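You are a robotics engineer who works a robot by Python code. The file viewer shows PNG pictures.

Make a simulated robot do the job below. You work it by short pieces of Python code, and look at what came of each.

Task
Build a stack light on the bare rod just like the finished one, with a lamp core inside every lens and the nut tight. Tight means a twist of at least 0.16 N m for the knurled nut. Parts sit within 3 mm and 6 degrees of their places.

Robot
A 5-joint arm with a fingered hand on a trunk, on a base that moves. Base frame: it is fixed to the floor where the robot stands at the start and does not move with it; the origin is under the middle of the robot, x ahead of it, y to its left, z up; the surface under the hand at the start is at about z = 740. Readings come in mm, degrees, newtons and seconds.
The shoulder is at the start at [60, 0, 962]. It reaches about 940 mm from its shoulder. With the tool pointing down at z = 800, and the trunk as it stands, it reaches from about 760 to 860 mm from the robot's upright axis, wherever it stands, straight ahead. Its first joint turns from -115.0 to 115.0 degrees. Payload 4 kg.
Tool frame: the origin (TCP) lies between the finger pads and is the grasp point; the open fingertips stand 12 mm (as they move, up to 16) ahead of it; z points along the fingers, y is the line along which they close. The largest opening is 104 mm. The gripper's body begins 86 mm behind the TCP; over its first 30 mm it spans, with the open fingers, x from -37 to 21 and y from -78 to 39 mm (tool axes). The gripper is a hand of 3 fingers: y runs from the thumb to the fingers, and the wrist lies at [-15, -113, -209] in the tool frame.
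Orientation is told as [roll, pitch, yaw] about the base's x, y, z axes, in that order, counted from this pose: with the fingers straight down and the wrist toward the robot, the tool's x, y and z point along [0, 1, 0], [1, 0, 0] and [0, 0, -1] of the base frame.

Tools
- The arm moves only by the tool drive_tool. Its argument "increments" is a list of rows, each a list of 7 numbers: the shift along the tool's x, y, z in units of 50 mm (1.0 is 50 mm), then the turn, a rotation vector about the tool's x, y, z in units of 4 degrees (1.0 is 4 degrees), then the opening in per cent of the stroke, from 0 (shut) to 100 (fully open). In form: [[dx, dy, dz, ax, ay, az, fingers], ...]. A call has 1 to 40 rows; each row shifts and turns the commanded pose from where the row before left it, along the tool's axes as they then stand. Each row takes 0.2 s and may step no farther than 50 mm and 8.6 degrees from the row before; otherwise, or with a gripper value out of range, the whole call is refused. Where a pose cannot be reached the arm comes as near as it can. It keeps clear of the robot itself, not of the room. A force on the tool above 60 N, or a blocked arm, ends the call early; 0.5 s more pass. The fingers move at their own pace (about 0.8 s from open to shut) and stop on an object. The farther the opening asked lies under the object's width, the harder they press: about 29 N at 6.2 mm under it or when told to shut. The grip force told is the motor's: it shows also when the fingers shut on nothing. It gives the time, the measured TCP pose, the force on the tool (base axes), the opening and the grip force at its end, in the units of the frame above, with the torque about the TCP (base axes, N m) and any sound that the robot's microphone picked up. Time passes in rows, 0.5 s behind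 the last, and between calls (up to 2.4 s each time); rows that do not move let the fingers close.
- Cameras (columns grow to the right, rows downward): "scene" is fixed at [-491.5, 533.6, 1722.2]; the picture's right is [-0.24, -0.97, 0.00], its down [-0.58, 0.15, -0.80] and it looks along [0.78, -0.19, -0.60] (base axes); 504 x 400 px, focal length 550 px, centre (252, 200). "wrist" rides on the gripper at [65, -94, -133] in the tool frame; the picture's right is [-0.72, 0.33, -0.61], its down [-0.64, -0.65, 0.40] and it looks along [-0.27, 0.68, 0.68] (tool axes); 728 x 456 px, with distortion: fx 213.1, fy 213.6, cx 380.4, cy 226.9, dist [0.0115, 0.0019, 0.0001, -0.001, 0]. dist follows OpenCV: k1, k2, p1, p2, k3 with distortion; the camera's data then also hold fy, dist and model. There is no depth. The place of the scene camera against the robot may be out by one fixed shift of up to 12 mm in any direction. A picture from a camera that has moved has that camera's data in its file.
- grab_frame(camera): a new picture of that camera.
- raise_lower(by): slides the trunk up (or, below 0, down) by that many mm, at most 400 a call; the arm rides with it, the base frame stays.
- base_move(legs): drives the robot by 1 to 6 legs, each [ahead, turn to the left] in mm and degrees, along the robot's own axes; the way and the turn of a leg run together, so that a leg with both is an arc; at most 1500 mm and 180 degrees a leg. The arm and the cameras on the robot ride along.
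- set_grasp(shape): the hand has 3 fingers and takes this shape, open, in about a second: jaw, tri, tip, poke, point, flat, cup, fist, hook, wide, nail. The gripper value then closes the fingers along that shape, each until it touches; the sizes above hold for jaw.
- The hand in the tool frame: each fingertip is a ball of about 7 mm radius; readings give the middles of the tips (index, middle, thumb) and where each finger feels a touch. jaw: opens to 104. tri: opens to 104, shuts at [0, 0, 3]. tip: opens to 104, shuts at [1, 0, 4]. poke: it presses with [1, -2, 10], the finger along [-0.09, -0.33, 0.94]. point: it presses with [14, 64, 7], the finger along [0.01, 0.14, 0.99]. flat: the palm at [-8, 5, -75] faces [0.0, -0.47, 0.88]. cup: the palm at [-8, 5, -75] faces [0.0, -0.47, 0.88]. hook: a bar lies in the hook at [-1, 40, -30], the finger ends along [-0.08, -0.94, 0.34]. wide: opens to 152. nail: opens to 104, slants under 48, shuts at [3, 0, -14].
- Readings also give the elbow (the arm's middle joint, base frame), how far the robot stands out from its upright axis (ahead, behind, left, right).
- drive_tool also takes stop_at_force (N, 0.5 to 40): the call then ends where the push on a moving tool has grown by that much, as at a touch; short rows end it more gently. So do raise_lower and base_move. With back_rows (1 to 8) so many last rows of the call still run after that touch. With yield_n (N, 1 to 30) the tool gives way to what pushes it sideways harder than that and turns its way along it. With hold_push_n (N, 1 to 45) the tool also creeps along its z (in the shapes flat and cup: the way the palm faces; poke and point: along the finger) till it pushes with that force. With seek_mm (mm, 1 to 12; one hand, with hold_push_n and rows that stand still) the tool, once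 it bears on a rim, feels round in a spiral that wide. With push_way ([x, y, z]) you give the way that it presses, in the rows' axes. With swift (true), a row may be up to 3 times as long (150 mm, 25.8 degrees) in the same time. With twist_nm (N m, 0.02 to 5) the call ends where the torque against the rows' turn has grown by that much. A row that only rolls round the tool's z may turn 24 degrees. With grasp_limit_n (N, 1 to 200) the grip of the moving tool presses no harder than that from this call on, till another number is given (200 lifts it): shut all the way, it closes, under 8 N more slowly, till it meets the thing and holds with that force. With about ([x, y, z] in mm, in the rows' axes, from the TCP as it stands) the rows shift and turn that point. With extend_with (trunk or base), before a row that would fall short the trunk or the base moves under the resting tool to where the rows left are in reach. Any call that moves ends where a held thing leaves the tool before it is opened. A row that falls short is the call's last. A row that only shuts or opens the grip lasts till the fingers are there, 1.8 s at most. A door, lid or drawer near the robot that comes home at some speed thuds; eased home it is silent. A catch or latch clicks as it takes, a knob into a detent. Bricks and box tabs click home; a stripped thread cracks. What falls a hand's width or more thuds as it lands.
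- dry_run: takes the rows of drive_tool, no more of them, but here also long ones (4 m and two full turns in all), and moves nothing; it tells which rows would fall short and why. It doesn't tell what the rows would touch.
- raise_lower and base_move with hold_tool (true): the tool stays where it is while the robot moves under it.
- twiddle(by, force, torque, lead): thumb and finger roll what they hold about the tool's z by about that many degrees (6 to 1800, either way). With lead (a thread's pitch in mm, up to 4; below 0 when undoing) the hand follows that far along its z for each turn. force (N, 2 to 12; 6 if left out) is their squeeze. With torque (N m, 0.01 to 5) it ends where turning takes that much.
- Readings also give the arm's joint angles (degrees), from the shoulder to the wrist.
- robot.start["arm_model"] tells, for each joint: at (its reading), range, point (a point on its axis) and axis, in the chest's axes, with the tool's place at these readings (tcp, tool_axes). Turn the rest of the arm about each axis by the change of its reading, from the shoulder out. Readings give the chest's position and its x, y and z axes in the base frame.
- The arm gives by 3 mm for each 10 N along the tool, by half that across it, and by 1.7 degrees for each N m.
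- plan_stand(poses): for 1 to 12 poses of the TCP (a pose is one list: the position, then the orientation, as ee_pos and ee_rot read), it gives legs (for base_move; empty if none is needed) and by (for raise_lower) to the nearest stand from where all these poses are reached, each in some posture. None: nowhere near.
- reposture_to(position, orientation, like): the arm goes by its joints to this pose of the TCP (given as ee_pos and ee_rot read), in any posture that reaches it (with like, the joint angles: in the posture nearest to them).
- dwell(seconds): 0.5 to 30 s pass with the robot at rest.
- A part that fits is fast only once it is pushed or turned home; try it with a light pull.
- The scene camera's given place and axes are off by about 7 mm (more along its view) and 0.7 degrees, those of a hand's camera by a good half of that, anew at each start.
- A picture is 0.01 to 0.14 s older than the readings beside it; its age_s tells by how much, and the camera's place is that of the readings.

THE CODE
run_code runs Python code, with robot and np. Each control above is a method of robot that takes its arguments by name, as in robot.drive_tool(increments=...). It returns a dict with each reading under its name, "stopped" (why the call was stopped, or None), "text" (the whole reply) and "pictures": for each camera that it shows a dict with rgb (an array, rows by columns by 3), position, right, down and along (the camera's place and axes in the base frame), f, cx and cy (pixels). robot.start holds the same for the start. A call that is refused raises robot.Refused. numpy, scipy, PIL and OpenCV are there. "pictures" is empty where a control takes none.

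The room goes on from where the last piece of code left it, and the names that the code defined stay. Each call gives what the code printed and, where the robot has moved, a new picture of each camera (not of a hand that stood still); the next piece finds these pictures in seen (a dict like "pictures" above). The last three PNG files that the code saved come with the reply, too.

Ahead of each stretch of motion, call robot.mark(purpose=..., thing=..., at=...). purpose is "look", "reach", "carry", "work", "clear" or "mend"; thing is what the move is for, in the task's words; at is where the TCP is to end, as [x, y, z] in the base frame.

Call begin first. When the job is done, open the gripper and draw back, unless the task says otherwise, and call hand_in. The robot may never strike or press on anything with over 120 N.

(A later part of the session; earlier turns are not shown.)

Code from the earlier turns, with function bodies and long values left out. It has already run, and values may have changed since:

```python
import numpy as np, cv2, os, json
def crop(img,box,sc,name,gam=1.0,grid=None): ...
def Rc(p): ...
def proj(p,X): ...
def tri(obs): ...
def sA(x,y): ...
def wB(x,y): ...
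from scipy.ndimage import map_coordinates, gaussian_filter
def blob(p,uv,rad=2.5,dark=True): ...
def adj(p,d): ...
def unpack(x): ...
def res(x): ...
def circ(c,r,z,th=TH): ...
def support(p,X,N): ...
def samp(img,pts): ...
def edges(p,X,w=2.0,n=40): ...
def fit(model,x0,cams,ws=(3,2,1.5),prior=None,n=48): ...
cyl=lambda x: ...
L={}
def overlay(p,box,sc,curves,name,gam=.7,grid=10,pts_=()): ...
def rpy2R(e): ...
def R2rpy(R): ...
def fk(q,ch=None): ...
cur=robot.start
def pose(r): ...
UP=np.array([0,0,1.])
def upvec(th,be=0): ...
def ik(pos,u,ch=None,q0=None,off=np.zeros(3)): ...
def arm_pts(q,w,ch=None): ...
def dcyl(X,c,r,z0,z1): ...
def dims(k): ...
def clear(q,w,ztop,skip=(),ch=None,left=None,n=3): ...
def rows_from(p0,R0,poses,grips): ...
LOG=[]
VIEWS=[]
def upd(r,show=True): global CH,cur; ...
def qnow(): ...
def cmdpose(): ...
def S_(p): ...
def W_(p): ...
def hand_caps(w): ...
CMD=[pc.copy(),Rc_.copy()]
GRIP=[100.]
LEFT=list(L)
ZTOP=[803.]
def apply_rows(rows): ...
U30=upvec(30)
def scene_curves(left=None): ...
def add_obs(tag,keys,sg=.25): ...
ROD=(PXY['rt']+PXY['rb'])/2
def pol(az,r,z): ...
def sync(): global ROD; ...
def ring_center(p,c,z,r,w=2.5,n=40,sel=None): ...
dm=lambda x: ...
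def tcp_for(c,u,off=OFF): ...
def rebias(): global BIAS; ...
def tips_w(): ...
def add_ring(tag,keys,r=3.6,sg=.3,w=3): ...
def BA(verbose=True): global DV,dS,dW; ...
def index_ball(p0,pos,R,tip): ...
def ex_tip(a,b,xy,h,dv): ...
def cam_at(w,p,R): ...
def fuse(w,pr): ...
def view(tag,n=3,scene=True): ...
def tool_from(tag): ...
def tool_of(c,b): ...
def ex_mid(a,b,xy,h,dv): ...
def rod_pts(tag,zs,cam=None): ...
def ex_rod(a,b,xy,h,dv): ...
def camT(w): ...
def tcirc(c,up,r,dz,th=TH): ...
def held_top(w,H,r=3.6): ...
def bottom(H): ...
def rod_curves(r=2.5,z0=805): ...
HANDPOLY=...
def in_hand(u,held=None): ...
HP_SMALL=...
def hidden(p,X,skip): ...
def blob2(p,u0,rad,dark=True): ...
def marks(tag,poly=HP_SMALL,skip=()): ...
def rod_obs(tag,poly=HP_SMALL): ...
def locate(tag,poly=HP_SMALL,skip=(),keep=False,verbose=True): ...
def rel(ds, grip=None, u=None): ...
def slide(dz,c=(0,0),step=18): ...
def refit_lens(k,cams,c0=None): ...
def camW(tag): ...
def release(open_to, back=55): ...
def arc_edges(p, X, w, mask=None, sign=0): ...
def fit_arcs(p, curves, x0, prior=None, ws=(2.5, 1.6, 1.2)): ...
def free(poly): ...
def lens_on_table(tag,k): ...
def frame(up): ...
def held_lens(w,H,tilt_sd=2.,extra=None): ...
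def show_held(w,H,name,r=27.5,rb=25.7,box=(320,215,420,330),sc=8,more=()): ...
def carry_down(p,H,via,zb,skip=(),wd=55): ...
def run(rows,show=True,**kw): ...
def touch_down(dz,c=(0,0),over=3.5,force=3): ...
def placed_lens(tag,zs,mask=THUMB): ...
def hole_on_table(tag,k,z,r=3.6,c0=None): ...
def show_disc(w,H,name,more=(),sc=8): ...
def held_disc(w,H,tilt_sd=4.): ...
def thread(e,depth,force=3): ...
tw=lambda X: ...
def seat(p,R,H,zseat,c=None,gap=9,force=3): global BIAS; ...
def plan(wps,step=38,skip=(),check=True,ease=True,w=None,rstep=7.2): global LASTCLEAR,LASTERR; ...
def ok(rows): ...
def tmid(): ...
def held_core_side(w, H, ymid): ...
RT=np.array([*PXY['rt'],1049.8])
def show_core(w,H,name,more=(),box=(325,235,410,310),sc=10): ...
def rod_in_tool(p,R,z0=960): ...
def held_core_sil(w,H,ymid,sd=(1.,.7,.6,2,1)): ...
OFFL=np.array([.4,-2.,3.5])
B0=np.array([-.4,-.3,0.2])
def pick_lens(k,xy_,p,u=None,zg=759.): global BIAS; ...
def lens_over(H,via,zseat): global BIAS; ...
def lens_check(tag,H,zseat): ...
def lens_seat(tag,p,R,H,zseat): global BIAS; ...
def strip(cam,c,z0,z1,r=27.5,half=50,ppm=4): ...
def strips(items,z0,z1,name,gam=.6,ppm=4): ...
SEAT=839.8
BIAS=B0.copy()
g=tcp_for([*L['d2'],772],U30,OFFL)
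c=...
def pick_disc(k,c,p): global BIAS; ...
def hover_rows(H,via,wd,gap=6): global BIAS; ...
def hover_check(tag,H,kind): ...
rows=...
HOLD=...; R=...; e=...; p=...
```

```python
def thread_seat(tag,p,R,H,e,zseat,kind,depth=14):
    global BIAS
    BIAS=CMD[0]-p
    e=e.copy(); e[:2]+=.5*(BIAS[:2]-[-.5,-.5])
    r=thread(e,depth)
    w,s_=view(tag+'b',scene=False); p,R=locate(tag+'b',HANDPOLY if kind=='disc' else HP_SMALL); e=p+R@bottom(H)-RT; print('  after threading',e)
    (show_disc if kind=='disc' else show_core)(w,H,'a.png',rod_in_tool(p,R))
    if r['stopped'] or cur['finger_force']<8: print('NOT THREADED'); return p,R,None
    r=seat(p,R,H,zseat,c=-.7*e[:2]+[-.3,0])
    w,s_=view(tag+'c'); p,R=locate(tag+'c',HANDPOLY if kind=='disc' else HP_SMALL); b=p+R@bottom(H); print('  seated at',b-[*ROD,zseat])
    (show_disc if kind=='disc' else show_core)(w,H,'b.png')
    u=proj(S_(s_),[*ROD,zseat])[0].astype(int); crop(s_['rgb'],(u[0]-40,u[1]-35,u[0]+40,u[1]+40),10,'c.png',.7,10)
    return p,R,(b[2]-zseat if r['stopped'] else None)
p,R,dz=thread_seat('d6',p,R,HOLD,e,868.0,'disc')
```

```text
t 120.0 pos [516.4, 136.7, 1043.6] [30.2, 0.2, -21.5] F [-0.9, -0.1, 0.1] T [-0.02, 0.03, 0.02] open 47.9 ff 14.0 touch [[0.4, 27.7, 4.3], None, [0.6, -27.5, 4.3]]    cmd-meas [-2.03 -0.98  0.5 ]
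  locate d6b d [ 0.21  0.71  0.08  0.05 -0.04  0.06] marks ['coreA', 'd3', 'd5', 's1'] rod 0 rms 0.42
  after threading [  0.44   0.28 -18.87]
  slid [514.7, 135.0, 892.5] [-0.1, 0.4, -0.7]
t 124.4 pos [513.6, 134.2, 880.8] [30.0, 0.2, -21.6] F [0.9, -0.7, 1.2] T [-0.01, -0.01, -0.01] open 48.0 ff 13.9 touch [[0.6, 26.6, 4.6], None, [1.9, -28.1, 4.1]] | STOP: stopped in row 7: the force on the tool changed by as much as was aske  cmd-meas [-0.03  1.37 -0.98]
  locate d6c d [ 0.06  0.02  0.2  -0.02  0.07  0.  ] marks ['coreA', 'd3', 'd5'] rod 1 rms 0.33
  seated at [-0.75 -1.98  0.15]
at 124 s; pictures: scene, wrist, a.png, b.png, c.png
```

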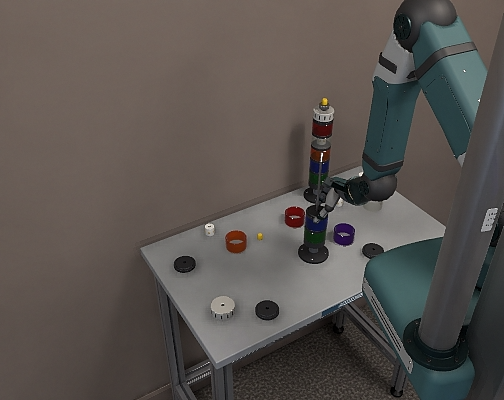

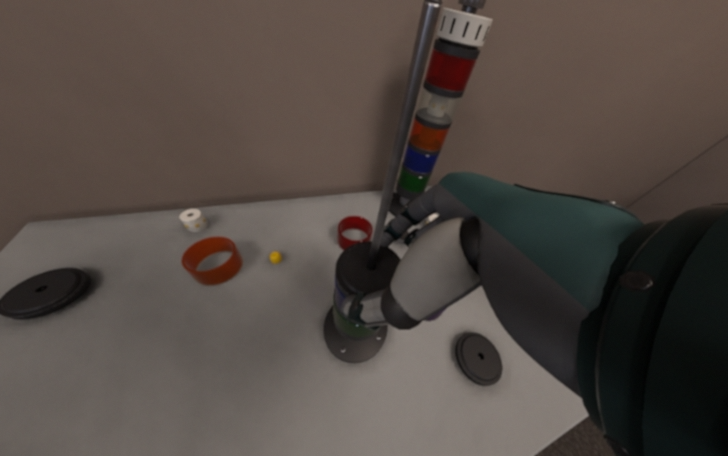

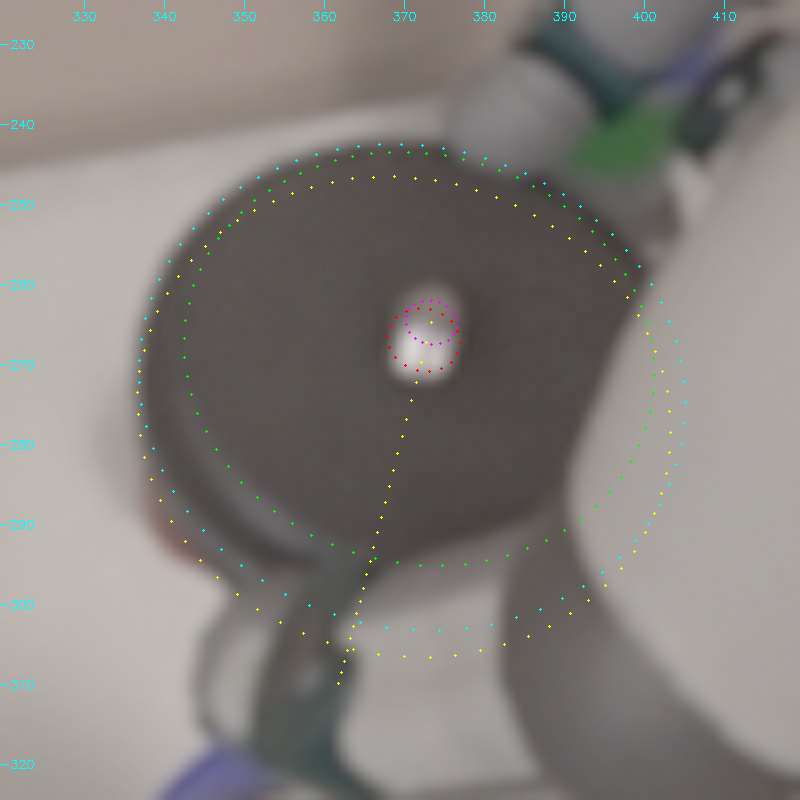

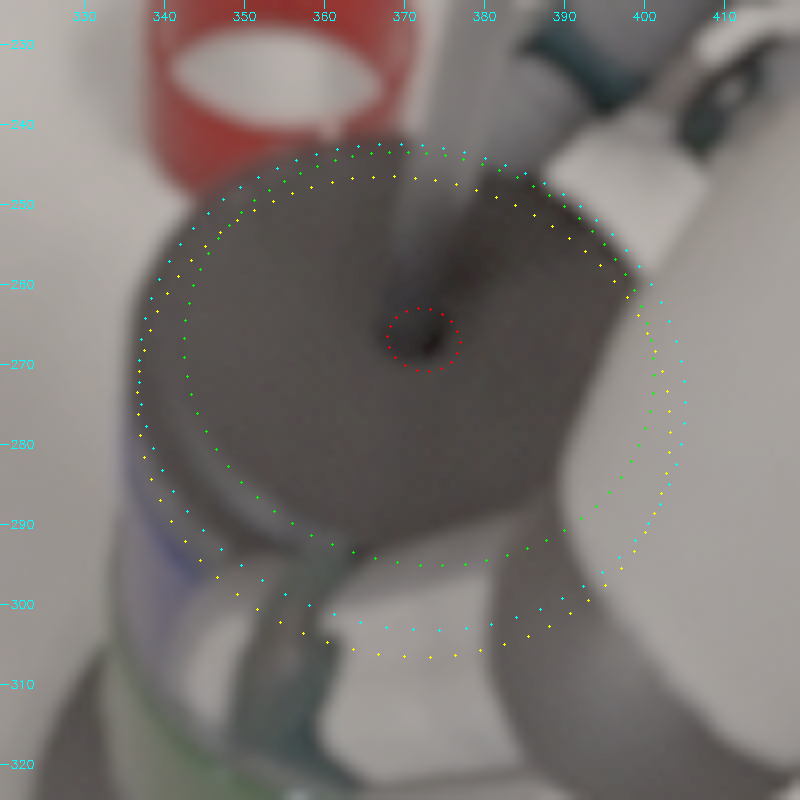

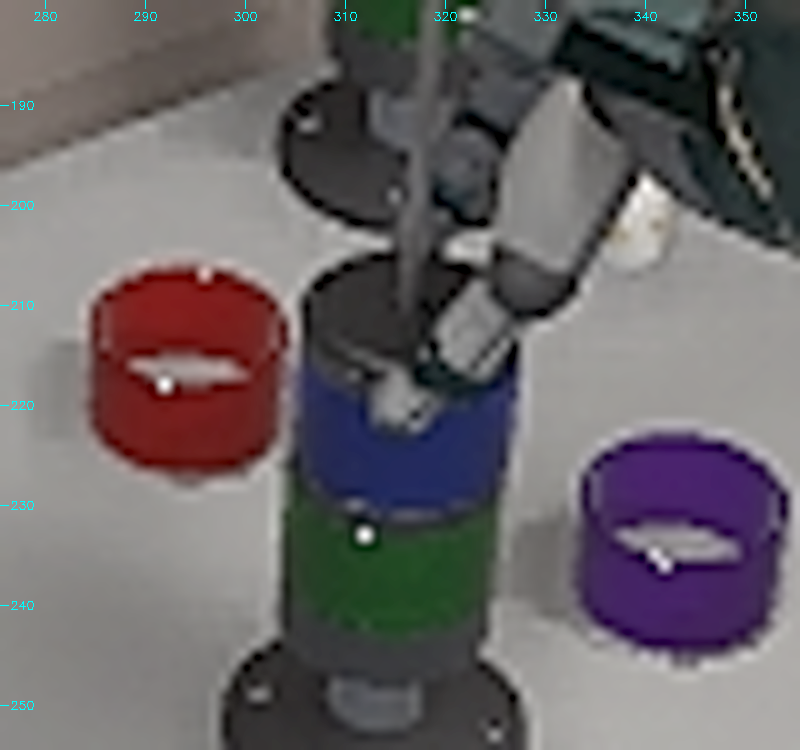

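```python
ZTOP[0]=884
robot.mark(purpose='clear',thing='black disc',at=[*map(float,p-R[:,2]*30)])
run(release(66),show=False)
OFFC=np.array([.4,-.4,3.4])
BIAS=B0.copy(); g=tcp_for([*L['coreA'],780],U30,OFFC)
robot.mark(purpose='reach',thing='lamp core',at=[*map(float,tcp_for([*L['coreA'],755],U30,OFFC))])
rows=plan([(p-R[:,2]*30,U30,66),(pol(13,420,906),U30,48),(pol(21,406,896),U30,40),(pol(33,450,875),U30,37),(pol(35,590,835),U30,37),(g+[-14,-4,20],U30,37),(g,U30,37)])
if ok(rows) and LASTCLEAR[0][0]>1:
    run(rows); w,s_=view('p7'); p,R=locate('p7',HP_SMALL,skip=('coreA',)); print(p,CMD[0]-p)
    c=hole_on_table('p7','coreA',764.8)
    overlay(camW('p7'),np.array((290,190,450,350)),6,scene_curves(),'a.png',.8,10)
```

```text
t 125.7 pos [513.6, 134.3, 880.6] [30.0, 0.2, -21.6] F [0.1, 0.8, -0.1] T [0.02, 0.0, -0.01] open 72.7 ff 0.1 touch None   ['mean force: [0.12, 0.02, 0.04]'] cmd-meas [-0.03  1.27 -0.78]
rows 17 ikerr 0.00 clear [(5, 'stack', 'th', 0.0), (13, 'coreA', 'f1', 1.0), (17, 'wall', 'f1', 1.0), (20, 'rod', 'f2', 0.0)]
t 129.6 pos [660.1, 383.3, 782.8] [29.9, 0.0, -3.8] F [0.7, -0.6, 0.4] T [0.02, 0.01, -0.02] open 39.5 ff 0.0 touch None    cmd-meas [-0.86  1.39  0.14]
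  locate p7 d [-0.25 -0.15 -0.12 -0.    0.01 -0.01] marks ['d5'] rod 0 rms 0.25
[660.   383.42 782.75] [-0.76  1.26  0.19]
  hole coreA [659.14 386.59   3.48] moved [-0.24 -0.46] e 0.11
at 130 s; pictures: scene, wrist, a.png
```

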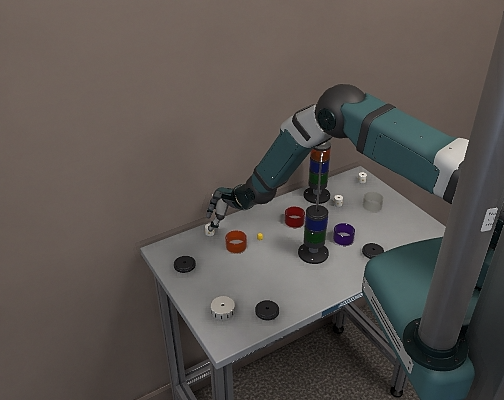

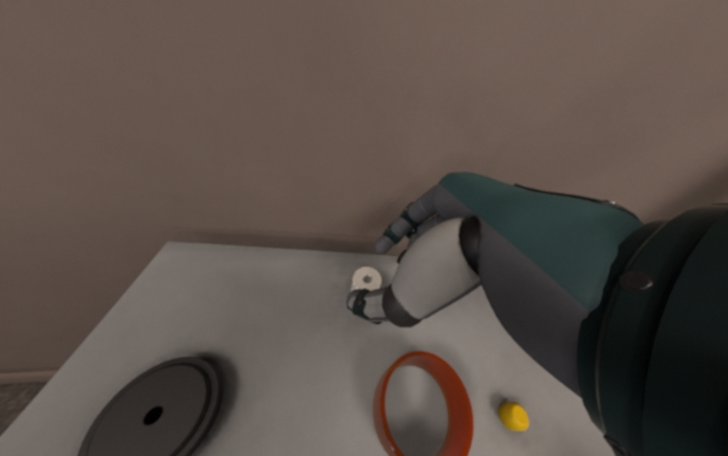

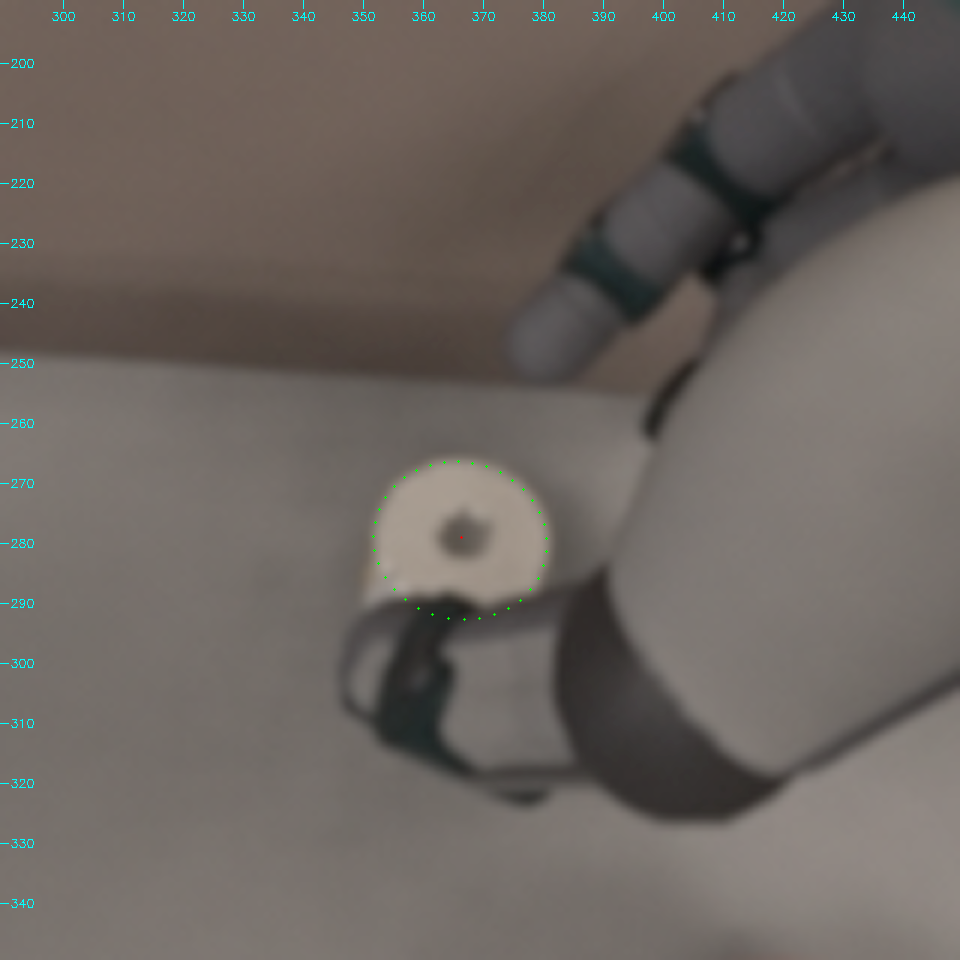

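```python
def pick_core(k,c,p,u=None):
    global BIAS
    u=U30 if u is None else u
    BIAS=.5*(CMD[0]-p)+.5*B0
    g=tcp_for([*c,755],u,OFFC)
    rows=plan([(g,u,None)],step=11,skip=(k,))+[[0,0,0,0,0,0,0]]
    run(rows,grasp_limit_n=12)
    tag='g_'+k; w,s_=view(tag,scene=False); p,R=locate(tag,HP_SMALL,skip=(k,))
    c2=hole_on_table(tag,k,764.7,c0=c); LEFT.remove(k)
    H=dict(top=R.T@(np.array([*c2,764.7])-p),up=R.T@UP,h=24.4); print('  in hand',H['top'],'touch mid',tmid(),p)
    return w,p,R,H
w,p,R,HOLD=pick_core('coreA',c,p)
robot.mark(purpose='carry',thing='lamp core',at=[*map(float,tcp_for([*ROD,883.2],HOLD['up'],bottom(HOLD)))])
rows=hover_rows(HOLD,lambda g:[(p+[-4,0,30],HOLD['up'],None),(pol(33,630,960),None,None),(g+[26,66,26],None,None),(g+[1,5,18],None,None)],25)
if cur['finger_force']>8 and cur['opening']>15 and ok(rows) and LASTCLEAR[0][0]>5:
    run(rows); p,R,HOLD,e=hover_check('c9a',HOLD,'core')
```

```text
rows 5 ikerr 0.00 clear [(17, 'wall', 'f1', 0.0), (18, 'orange', 'th', 1.0), (49, 'rod', 'fore', 0.2)]
t 132.7 pos [659.3, 384.8, 757.0] [30.0, 0.0, -3.7] F [-0.4, 0.0, -0.1] T [-0.01, 0.01, -0.01] open 19.5 ff 12.6 touch [[1.2, 12.9, 4.3], None, [0.3, -12.6, 2.1]]    cmd-meas [-0.47  0.2   0.94]
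  locate g_coreA d [-0.14  0.12 -0.27  0.01  0.01  0.  ] marks ['d5'] rod 0 rms 0.16
  hole coreA [659.22 386.51   3.54] moved [-0.16 -0.55] e 0.12
  in hand [ 5.26 -0.08 -5.81] touch mid [0.75 0.15 3.2 ] [659.2  384.86 757.04]
rows 16 ikerr 0.00 clear [(17, 'wall', 'f1', 0.0), (23, 'orange', 'th', 0.0), (25, 'rod', 'f1', 1.0), (161, 'stack', 'cuff', 0.4)]
t 136.7 pos [514.1, 137.1, 1071.2] [29.9, 0.1, -21.2] F [0.0, 0.2, 0.7] T [0.03, -0.01, 0.03] open 18.6 ff 12.5 touch [[1.4, 12.4, 4.0], None, [0.2, -11.1, 2.9]]    cmd-meas [-0.65 -1.17  1.34]
  locate c9a d [-0.01  0.37 -0.25  0.04  0.04 -0.  ] marks ['d3', 'd5', 's1', 's2'] rod 2 rms 0.65
  hole shift in hand [0.19 0.3  0.11] r 3.66 touch mid [0.8  0.65 3.45]
  bottom-tip [0.24 0.28 4.62] cmd-true [-0.33 -0.6   1.37]
at 137 s; pictures: scene, wrist, a.png, b.png
```

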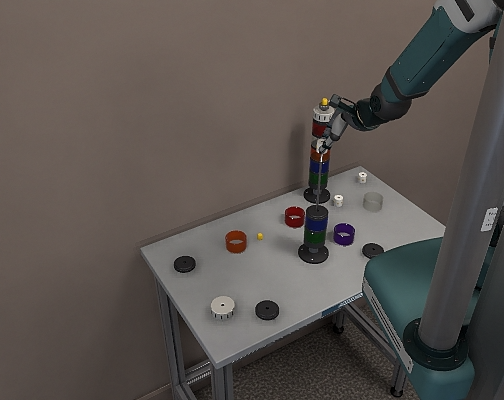

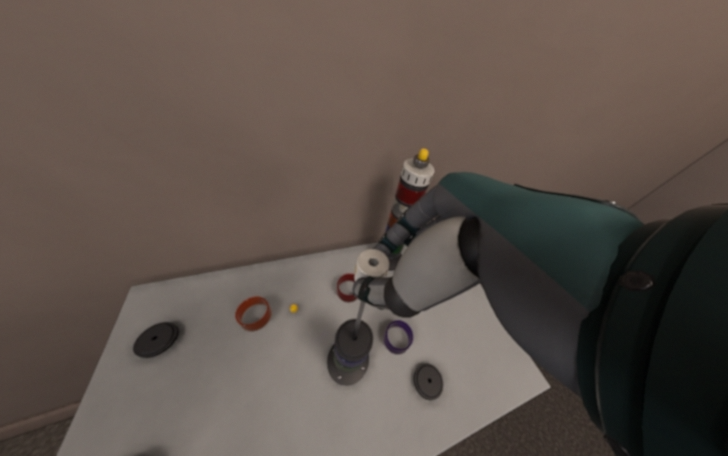

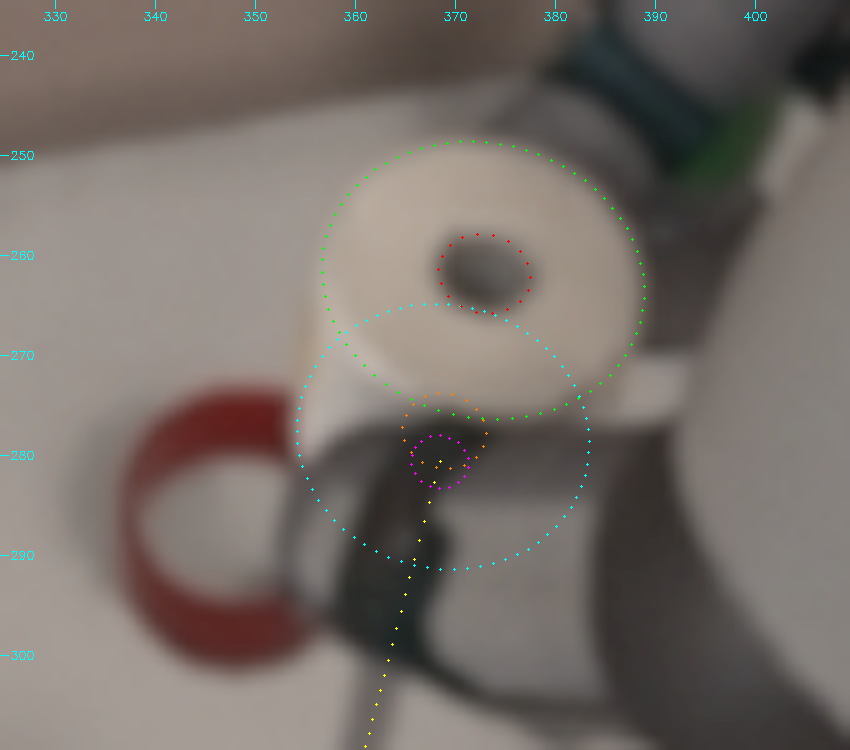

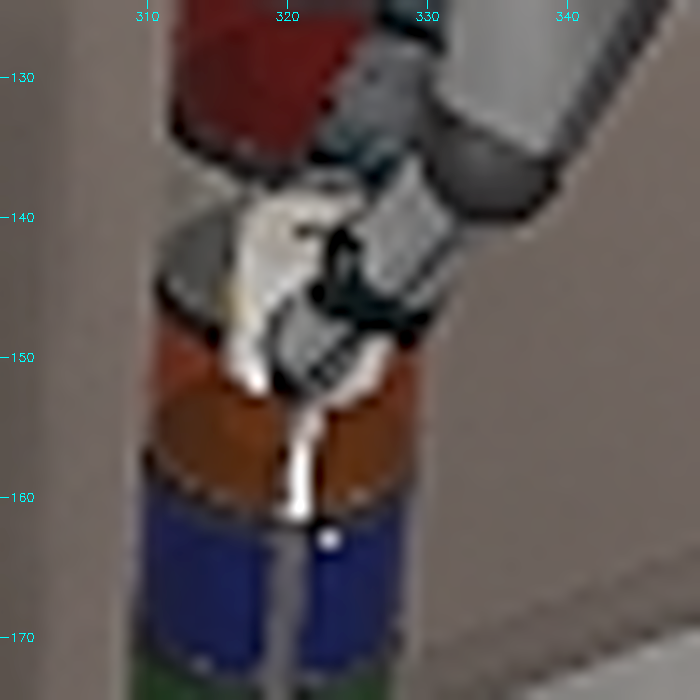

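```python
p,R,dz=thread_seat('c9',p,R,HOLD,e,883.0,'core',16)
```

```text
t 138.3 pos [514.7, 135.4, 1051.5] [29.9, 0.1, -21.2] F [0.5, 0.9, 0.7] T [-0.04, -0.02, 0.01] open 19.5 ff 12.4 touch [[0.3, 12.1, 4.2], None, [1.0, -10.7, 2.8]]    cmd-meas [-1.58  0.29 -0.46]
  locate c9b d [-0.08  0.16  0.12  0.02 -0.04 -0.04] marks ['d3', 'd5', 's1', 's2'] rod 0 rms 0.53
  after threading [  0.68  -0.59 -15.31]
  slid [513.7, 135.6, 909.1] [-0.2, 0.3, 0.0]
t 142.6 pos [513.8, 135.8, 899.2] [29.9, 0.1, -21.2] F [-0.2, 0.3, 0.4] T [0.01, 0.01, 0.0] open 18.0 ff 12.0 touch [[0.4, 12.2, 3.7], None, [0.0, -10.8, 3.2]] | STOP: stopped in row 7: the force on the tool changed by as much as was aske  cmd-meas [-1.01  0.03 -0.33]
  locate c9c d [-0.48  0.39 -0.47  0.04  0.02  0.02] marks ['d3', 'd5', 's1', 's2'] rod 2 rms 0.58
  seated at [ 0.08 -0.4  -0.89]
at 143 s; pictures: scene, wrist, a.png, b.png, c.png
```

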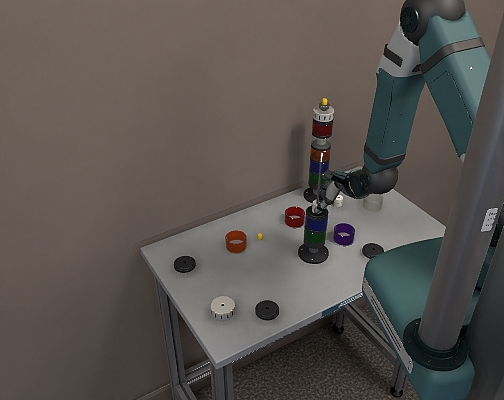

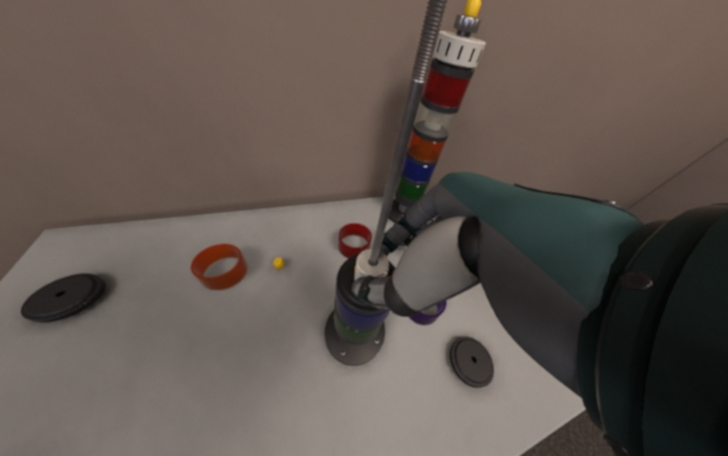

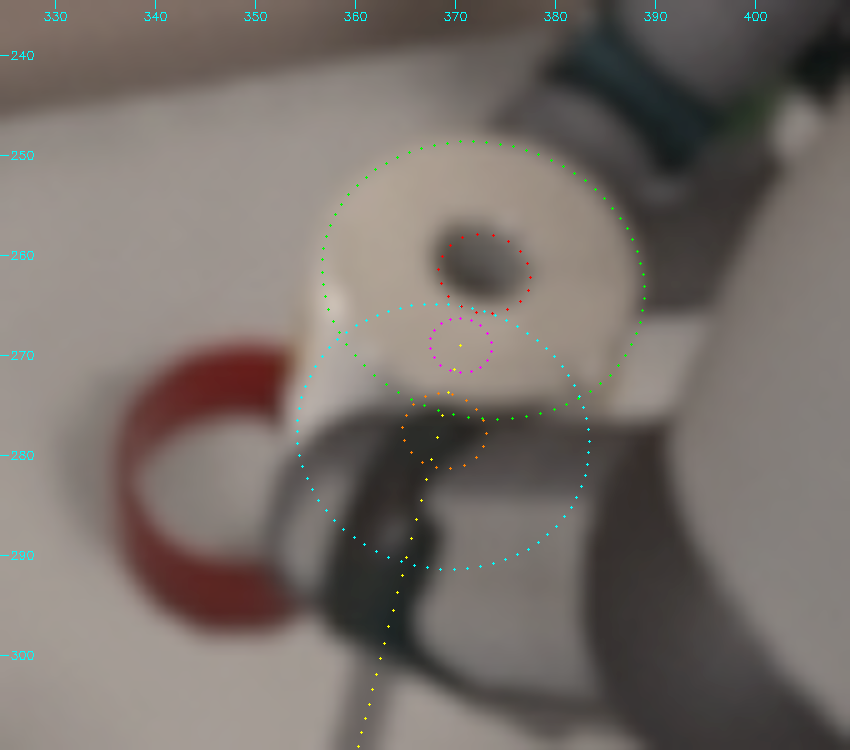

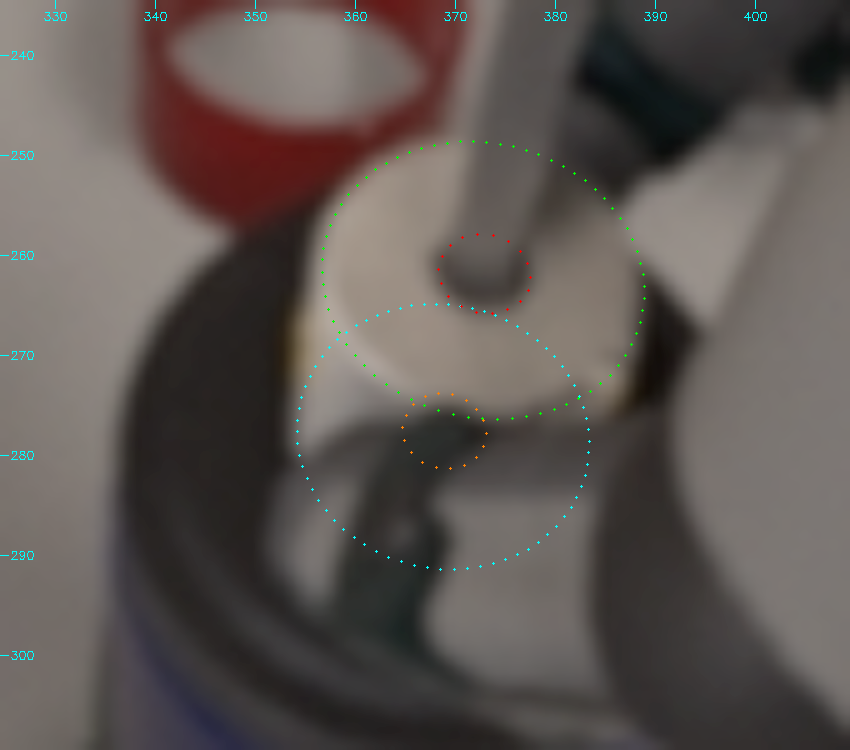

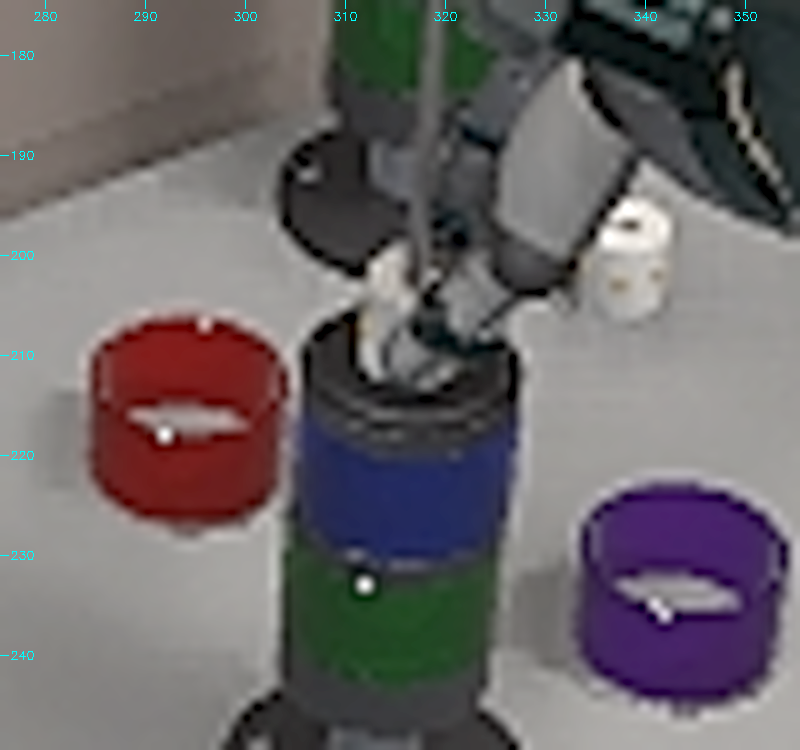

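```python
cam=camW('c9c'); d=cam['position'][:2]-ROD; d/=np.linalg.norm(d)
zz=np.arange(1005,1052,.05); pr=np.mean([samp(cam['f32'].astype(np.float32),proj(cam,np.c_[np.tile(ROD+2.8*np.array([[np.cos(a),-np.sin(a)],[np.sin(a),np.cos(a)]])@d,(len(zz),1)),zz])).mean(1) for a in (-.3,0,.3)],0)
vis=proj(cam,np.c_[np.tile(ROD,(len(zz),1)),zz])[:,1]>3; print(zz[vis].max())
m=vis&(zz>1026); y=pr[m]-gaussian_filter(pr[m],30); ps=np.arange(.6,3,.01); sp=[abs((y*np.exp(2j*np.pi*zz[m]/p_)).sum()) for p_ in ps]; print('pitch',ps[np.argmax(sp)])
overlay(cam,np.array((395,0,500,130)),8,[([[*ROD,z] for z in range(1010,1051,5)],(255,0,0))],'b.png',.8,10)
robot.mark(purpose='clear',thing='lamp core',at=[*map(float,p-R[:,2]*30)])
run(release(40),show=False)
BIAS=B0.copy(); g=tcp_for([*L['orange'],790],U30,OFFL)
robot.mark(purpose='reach',thing='orange lens',at=[*map(float,tcp_for([*L['orange'],759],U30,OFFL))])
rows=plan([(p-R[:,2]*32+[0,0,-4],U30,40),(pol(12,422,918),U30,40),(pol(21,408,904),U30,40),(pol(33,450,880),U30,55),(g+[-32,-8,30],U30,70),(g,U30,70)])
if ok(rows) and LASTCLEAR[0][0]>1:
    run(rows); w,s_=view('p8'); p,R=locate('p8',HANDPOLY); print(p,CMD[0]-p)
    x,e,n=lens_on_table('p8','orange'); print(x,e,n,x[:2]-L['orange'])
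    overlay(camW('p8'),np.array((290,200,450,350)),5,scene_curves(),'a.png',.7,10)
```

```text
1046.0999999999626
pitch 1.0000000000000004
t 143.8 pos [513.8, 135.8, 898.8] [29.9, 0.1, -21.2] F [0.1, -0.1, -0.7] T [-0.02, -0.04, 0.0] open 41.1 ff 0.0 touch None   ['mean force: [0.03, -0.01, 0.56]'] cmd-meas [-1.01  0.03  0.07]
rows 14 ikerr 1.85 clear [(4, 'stack', 'f1', 0.0), (16, 'orange', 'th', 1.0), (17, 'rod', 'f1', 0.0), (112, 'd4', 'th', 0.67)]
would fall short: row 4 (row 4: joint 3 at its end (1 is at the shoulder); short by 6.0 mm and 1.0 degrees; another posture of the arm reaches the last pose; with extend_with the robot looks for a place from which the rows are in reach)
at 144 s; pictures: scene, wrist, b.png
```

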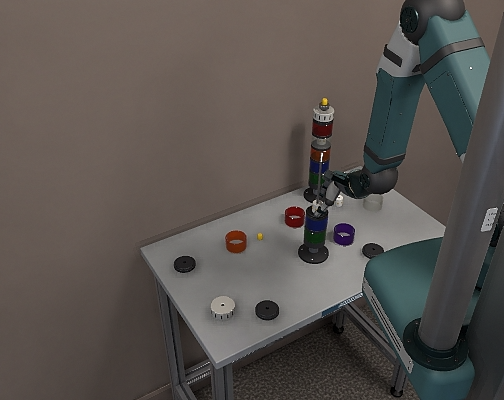

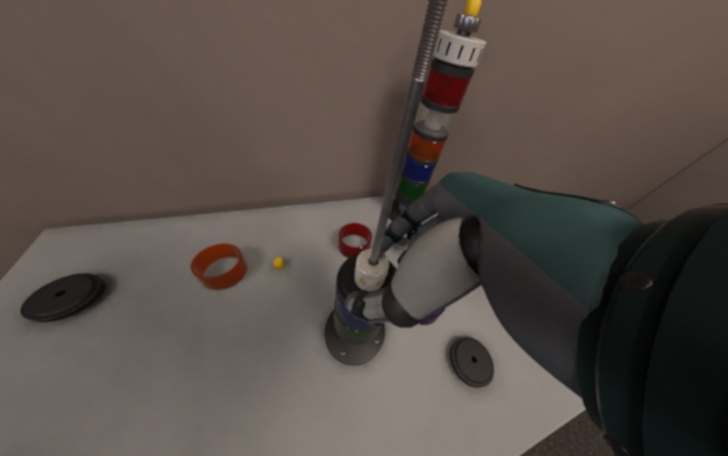

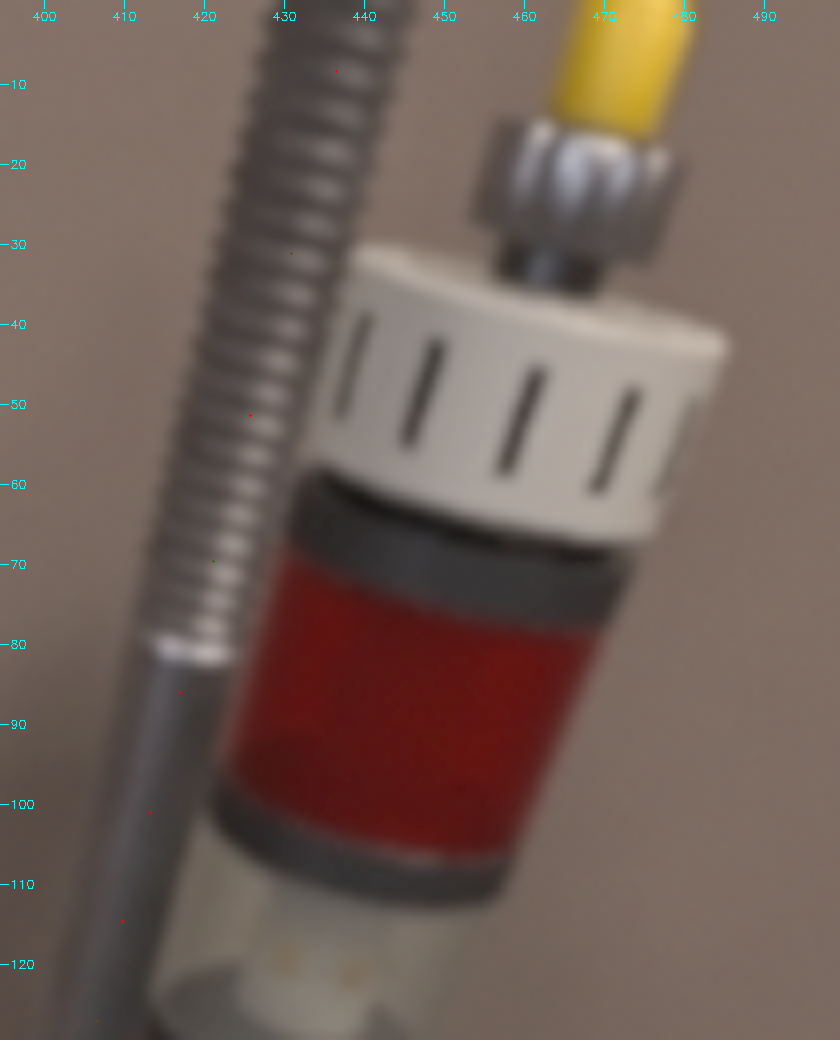

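```python
rows=plan([(p-R[:,2]*24+[-3,-9,-6],U30,40),(pol(11.5,430,906),U30,38),(pol(16,410,892),U30,36),(pol(23,408,886),U30,38),(pol(33,450,872),U30,55),(g+[-32,-8,30],U30,70),(g,U30,70)])
if ok(rows) and LASTCLEAR[0][0]>1:
    run(rows); w,s_=view('p8'); p,R=locate('p8',HANDPOLY); print(p,CMD[0]-p)
    x,e,n=lens_on_table('p8','orange'); print(x,e,n,x[:2]-L['orange'])
    overlay(camW('p8'),np.array((290,200,450,350)),5,scene_curves(),'a.png',.7,10)
```

```text
rows 14 ikerr 0.00 clear [(4, 'stack', 'f1', 0.0), (16, 'orange', 'th', 1.0), (17, 'rod', 'f1', 0.0), (108, 'd4', 'th', 0.66)]
t 147.1 pos [591.0, 326.0, 793.1] [30.3, 0.0, -5.5] F [-0.2, 0.0, -0.1] T [0.0, -0.03, -0.03] open 73.9 ff 0.2 touch None    cmd-meas [ 0.96 -0.68 -0.07]
  locate p8 d [ 0.31  0.31  0.2   0.01 -0.02  0.02] marks ['d5'] rod 0 rms 0.33
[591.06 325.52 792.66] [ 0.9  -0.2   0.37]
[590.39 327.96  27.49  25.9  772.1 ] 0.07843434651018602 [33, 21] [-0.18  0.06]
at 147 s; pictures: scene, wrist, a.png
```

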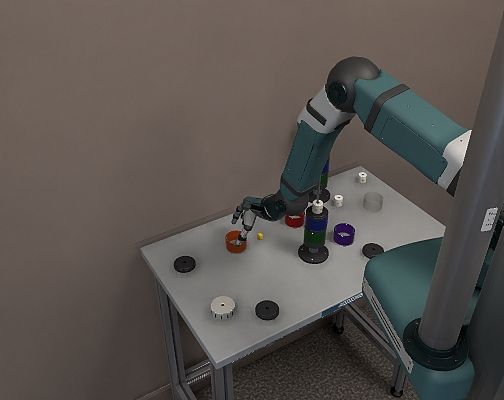

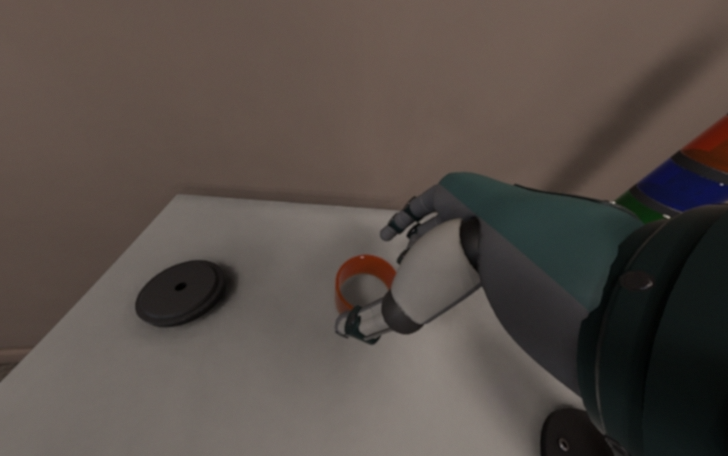

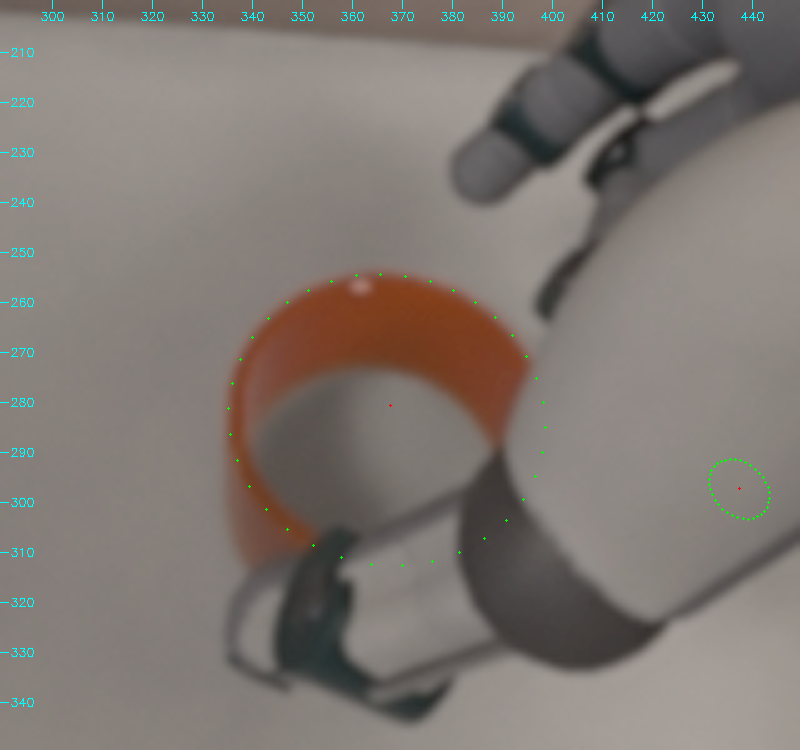

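```python
w,p,R,HOLD=pick_lens('orange',x[:2],p)
SEAT=879.6
robot.mark(purpose='carry',thing='orange lens',at=[*map(float,tcp_for([*ROD,SEAT],HOLD['up'],bottom(HOLD)))])
rows=lens_over(HOLD,lambda top:[(p+[-1,1,45],HOLD['up'],None),(pol(31,575,990),None,None),(top+[16,58,9],None,None)],SEAT)
if cur['finger_force']>8 and cur['opening']>40 and ok(rows) and LASTCLEAR[0][0]>5:
    run(rows); p,R,H2=lens_check('l7',HOLD,SEAT)
```

```text
rows 5 ikerr 0.00 clear [(28, 'stack', 'wrist', 1.0), (35, 'rod', 'wrist', 1.0), (38, 'cap', 'f2', 1.0)]
t 149.8 pos [591.8, 325.0, 760.8] [30.1, 0.1, -5.4] F [-0.6, 0.1, 0.2] T [0.04, 0.01, -0.03] open 48.9 ff 12.0 touch [[1.6, 24.9, 3.1], None, [-0.1, -29.8, 3.1]]    cmd-meas [0.63 0.43 1.32]
  locate g_orange d [-0.15  0.02 -0.16  0.    0.01 -0.  ] marks ['d5'] rod 0 rms 0.12
  held lens [-0.05 -0.04  0.07 -0.    0.09] e 0.07 [22, 21]
  in hand [ 7.5  -2.48 -8.25] touch mid [ 0.75 -2.45  3.1 ]
rows 14 ikerr 0.00 clear [(29, 'stack', 'wrist', 0.0), (35, 'rod', 'th', 1.0), (39, 'cap', 'f2', 0.0), (110, 'wall', 'f1', 0.23)]
t 155.0 pos [513.6, 134.8, 910.1] [30.2, 0.1, -21.4] F [0.5, 0.8, -0.2] T [0.05, 0.01, -0.04] open 47.2 ff 12.3 touch [[-0.8, 24.6, 3.9], None, [-2.2, -29.2, 2.8]]    cmd-meas [ 0.9  -0.22  1.3 ]
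  locate l7 d [-0.34 -0.31 -0.02 -0.01 -0.01 -0.02] marks ['d3', 'd5'] rod 1 rms 0.21
  held lens [ 0.83  0.59 -0.01 -2.21 -0.15] e 0.33 [18, 17]
  bottom-seat [-2.1  -1.19  9.52] axis [0.01 0.03 1.  ] cmd-true [ 1.05 -0.72  1.78]
at 155 s; pictures: scene, wrist, a.png, b.png
```

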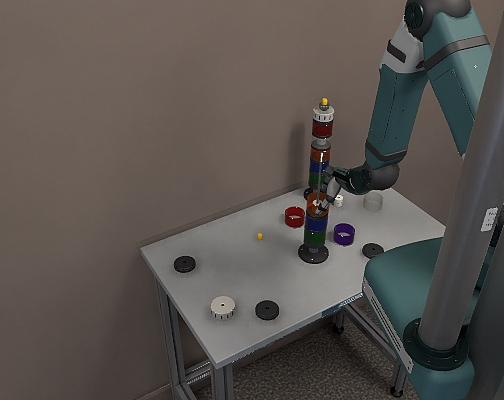

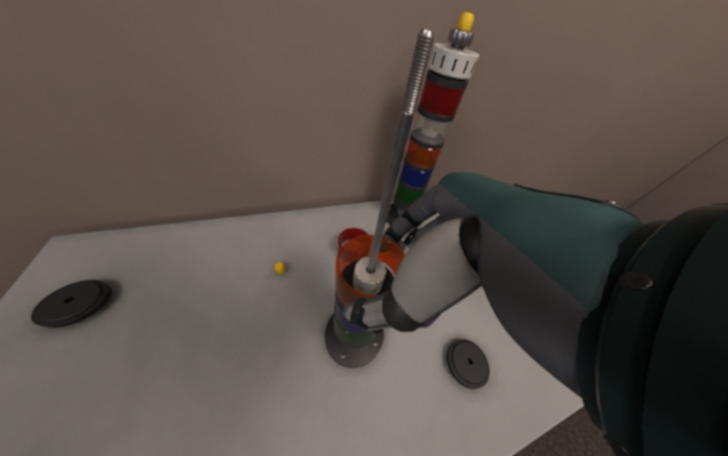

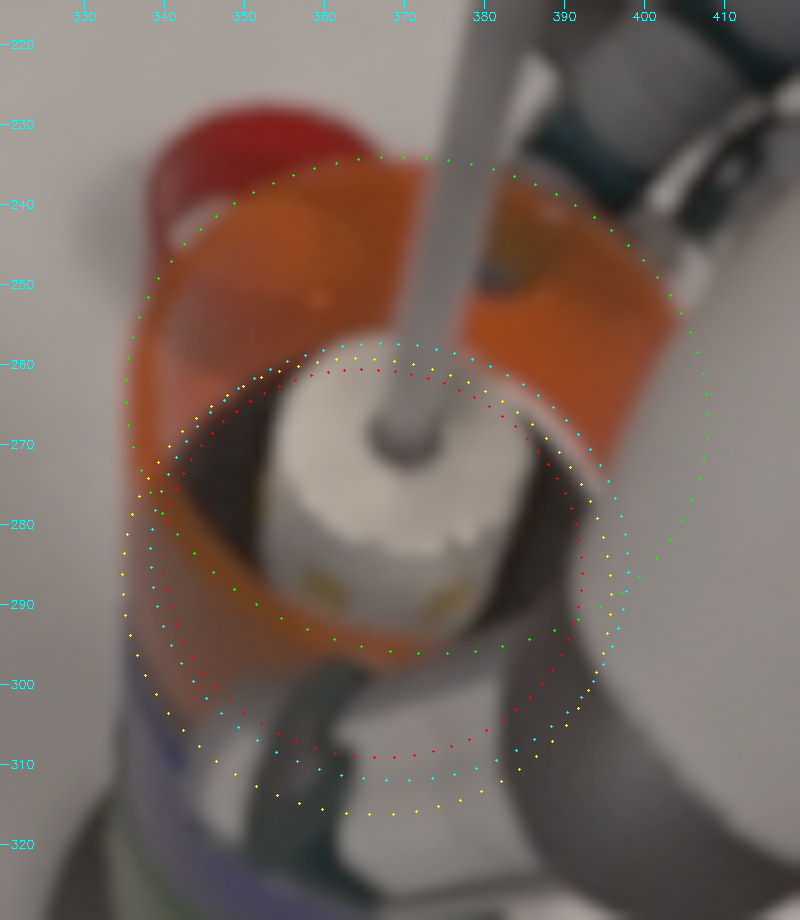

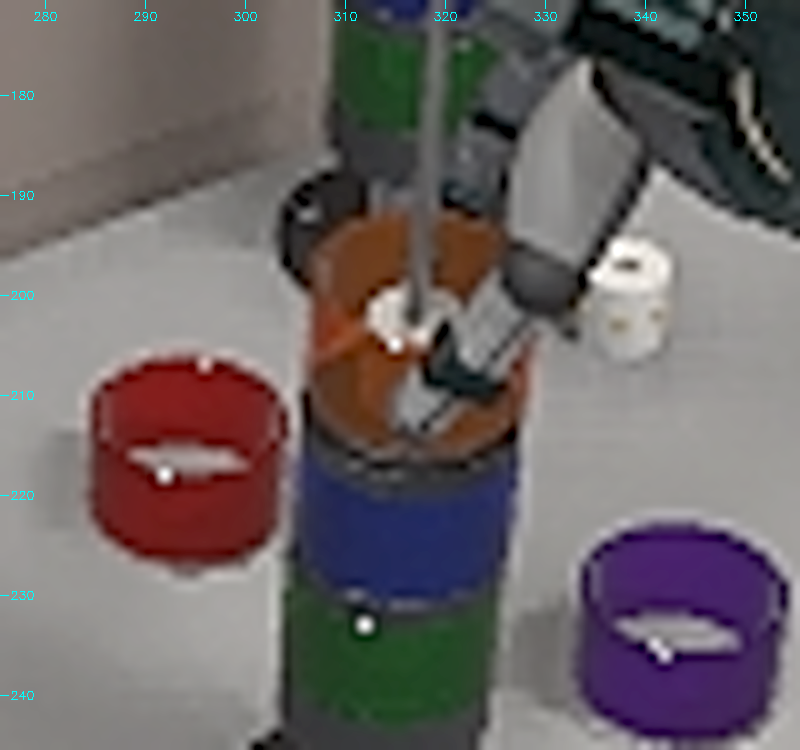

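```python
HOLD=dict(HOLD,top=(HOLD['top']+H2['top'])/2,up=(HOLD['up']+H2['up'])/np.linalg.norm(HOLD['up']+H2['up']))
print(p+R@bottom(HOLD)-[*ROD,SEAT])
p,R,dz,r=lens_seat('l8',p,R,HOLD,SEAT)
show_held(VIEWS[-1]['W'],HOLD,'a.png');
```

```text
[-2.12 -0.36  9.52]
t 157.1 pos [514.9, 135.5, 901.4] [30.2, 0.1, -21.4] F [-0.1, -0.7, 1.4] T [0.02, 0.03, 0.02] open 47.0 ff 12.3 touch [[0.3, 24.6, 4.0], None, [-0.9, -28.5, 3.4]] | STOP: stopped in row 7: the force on the tool changed by as much as was aske  cmd-meas [ 0.08  0.02 -1.4 ]
  locate l8 d [-0.16 -0.27  0.33 -0.02 -0.04  0.02] marks ['d3', 'd5'] rod 2 rms 0.22
  seated at [-0.29  0.61  0.04]
at 157 s; pictures: scene, wrist, a.png
```

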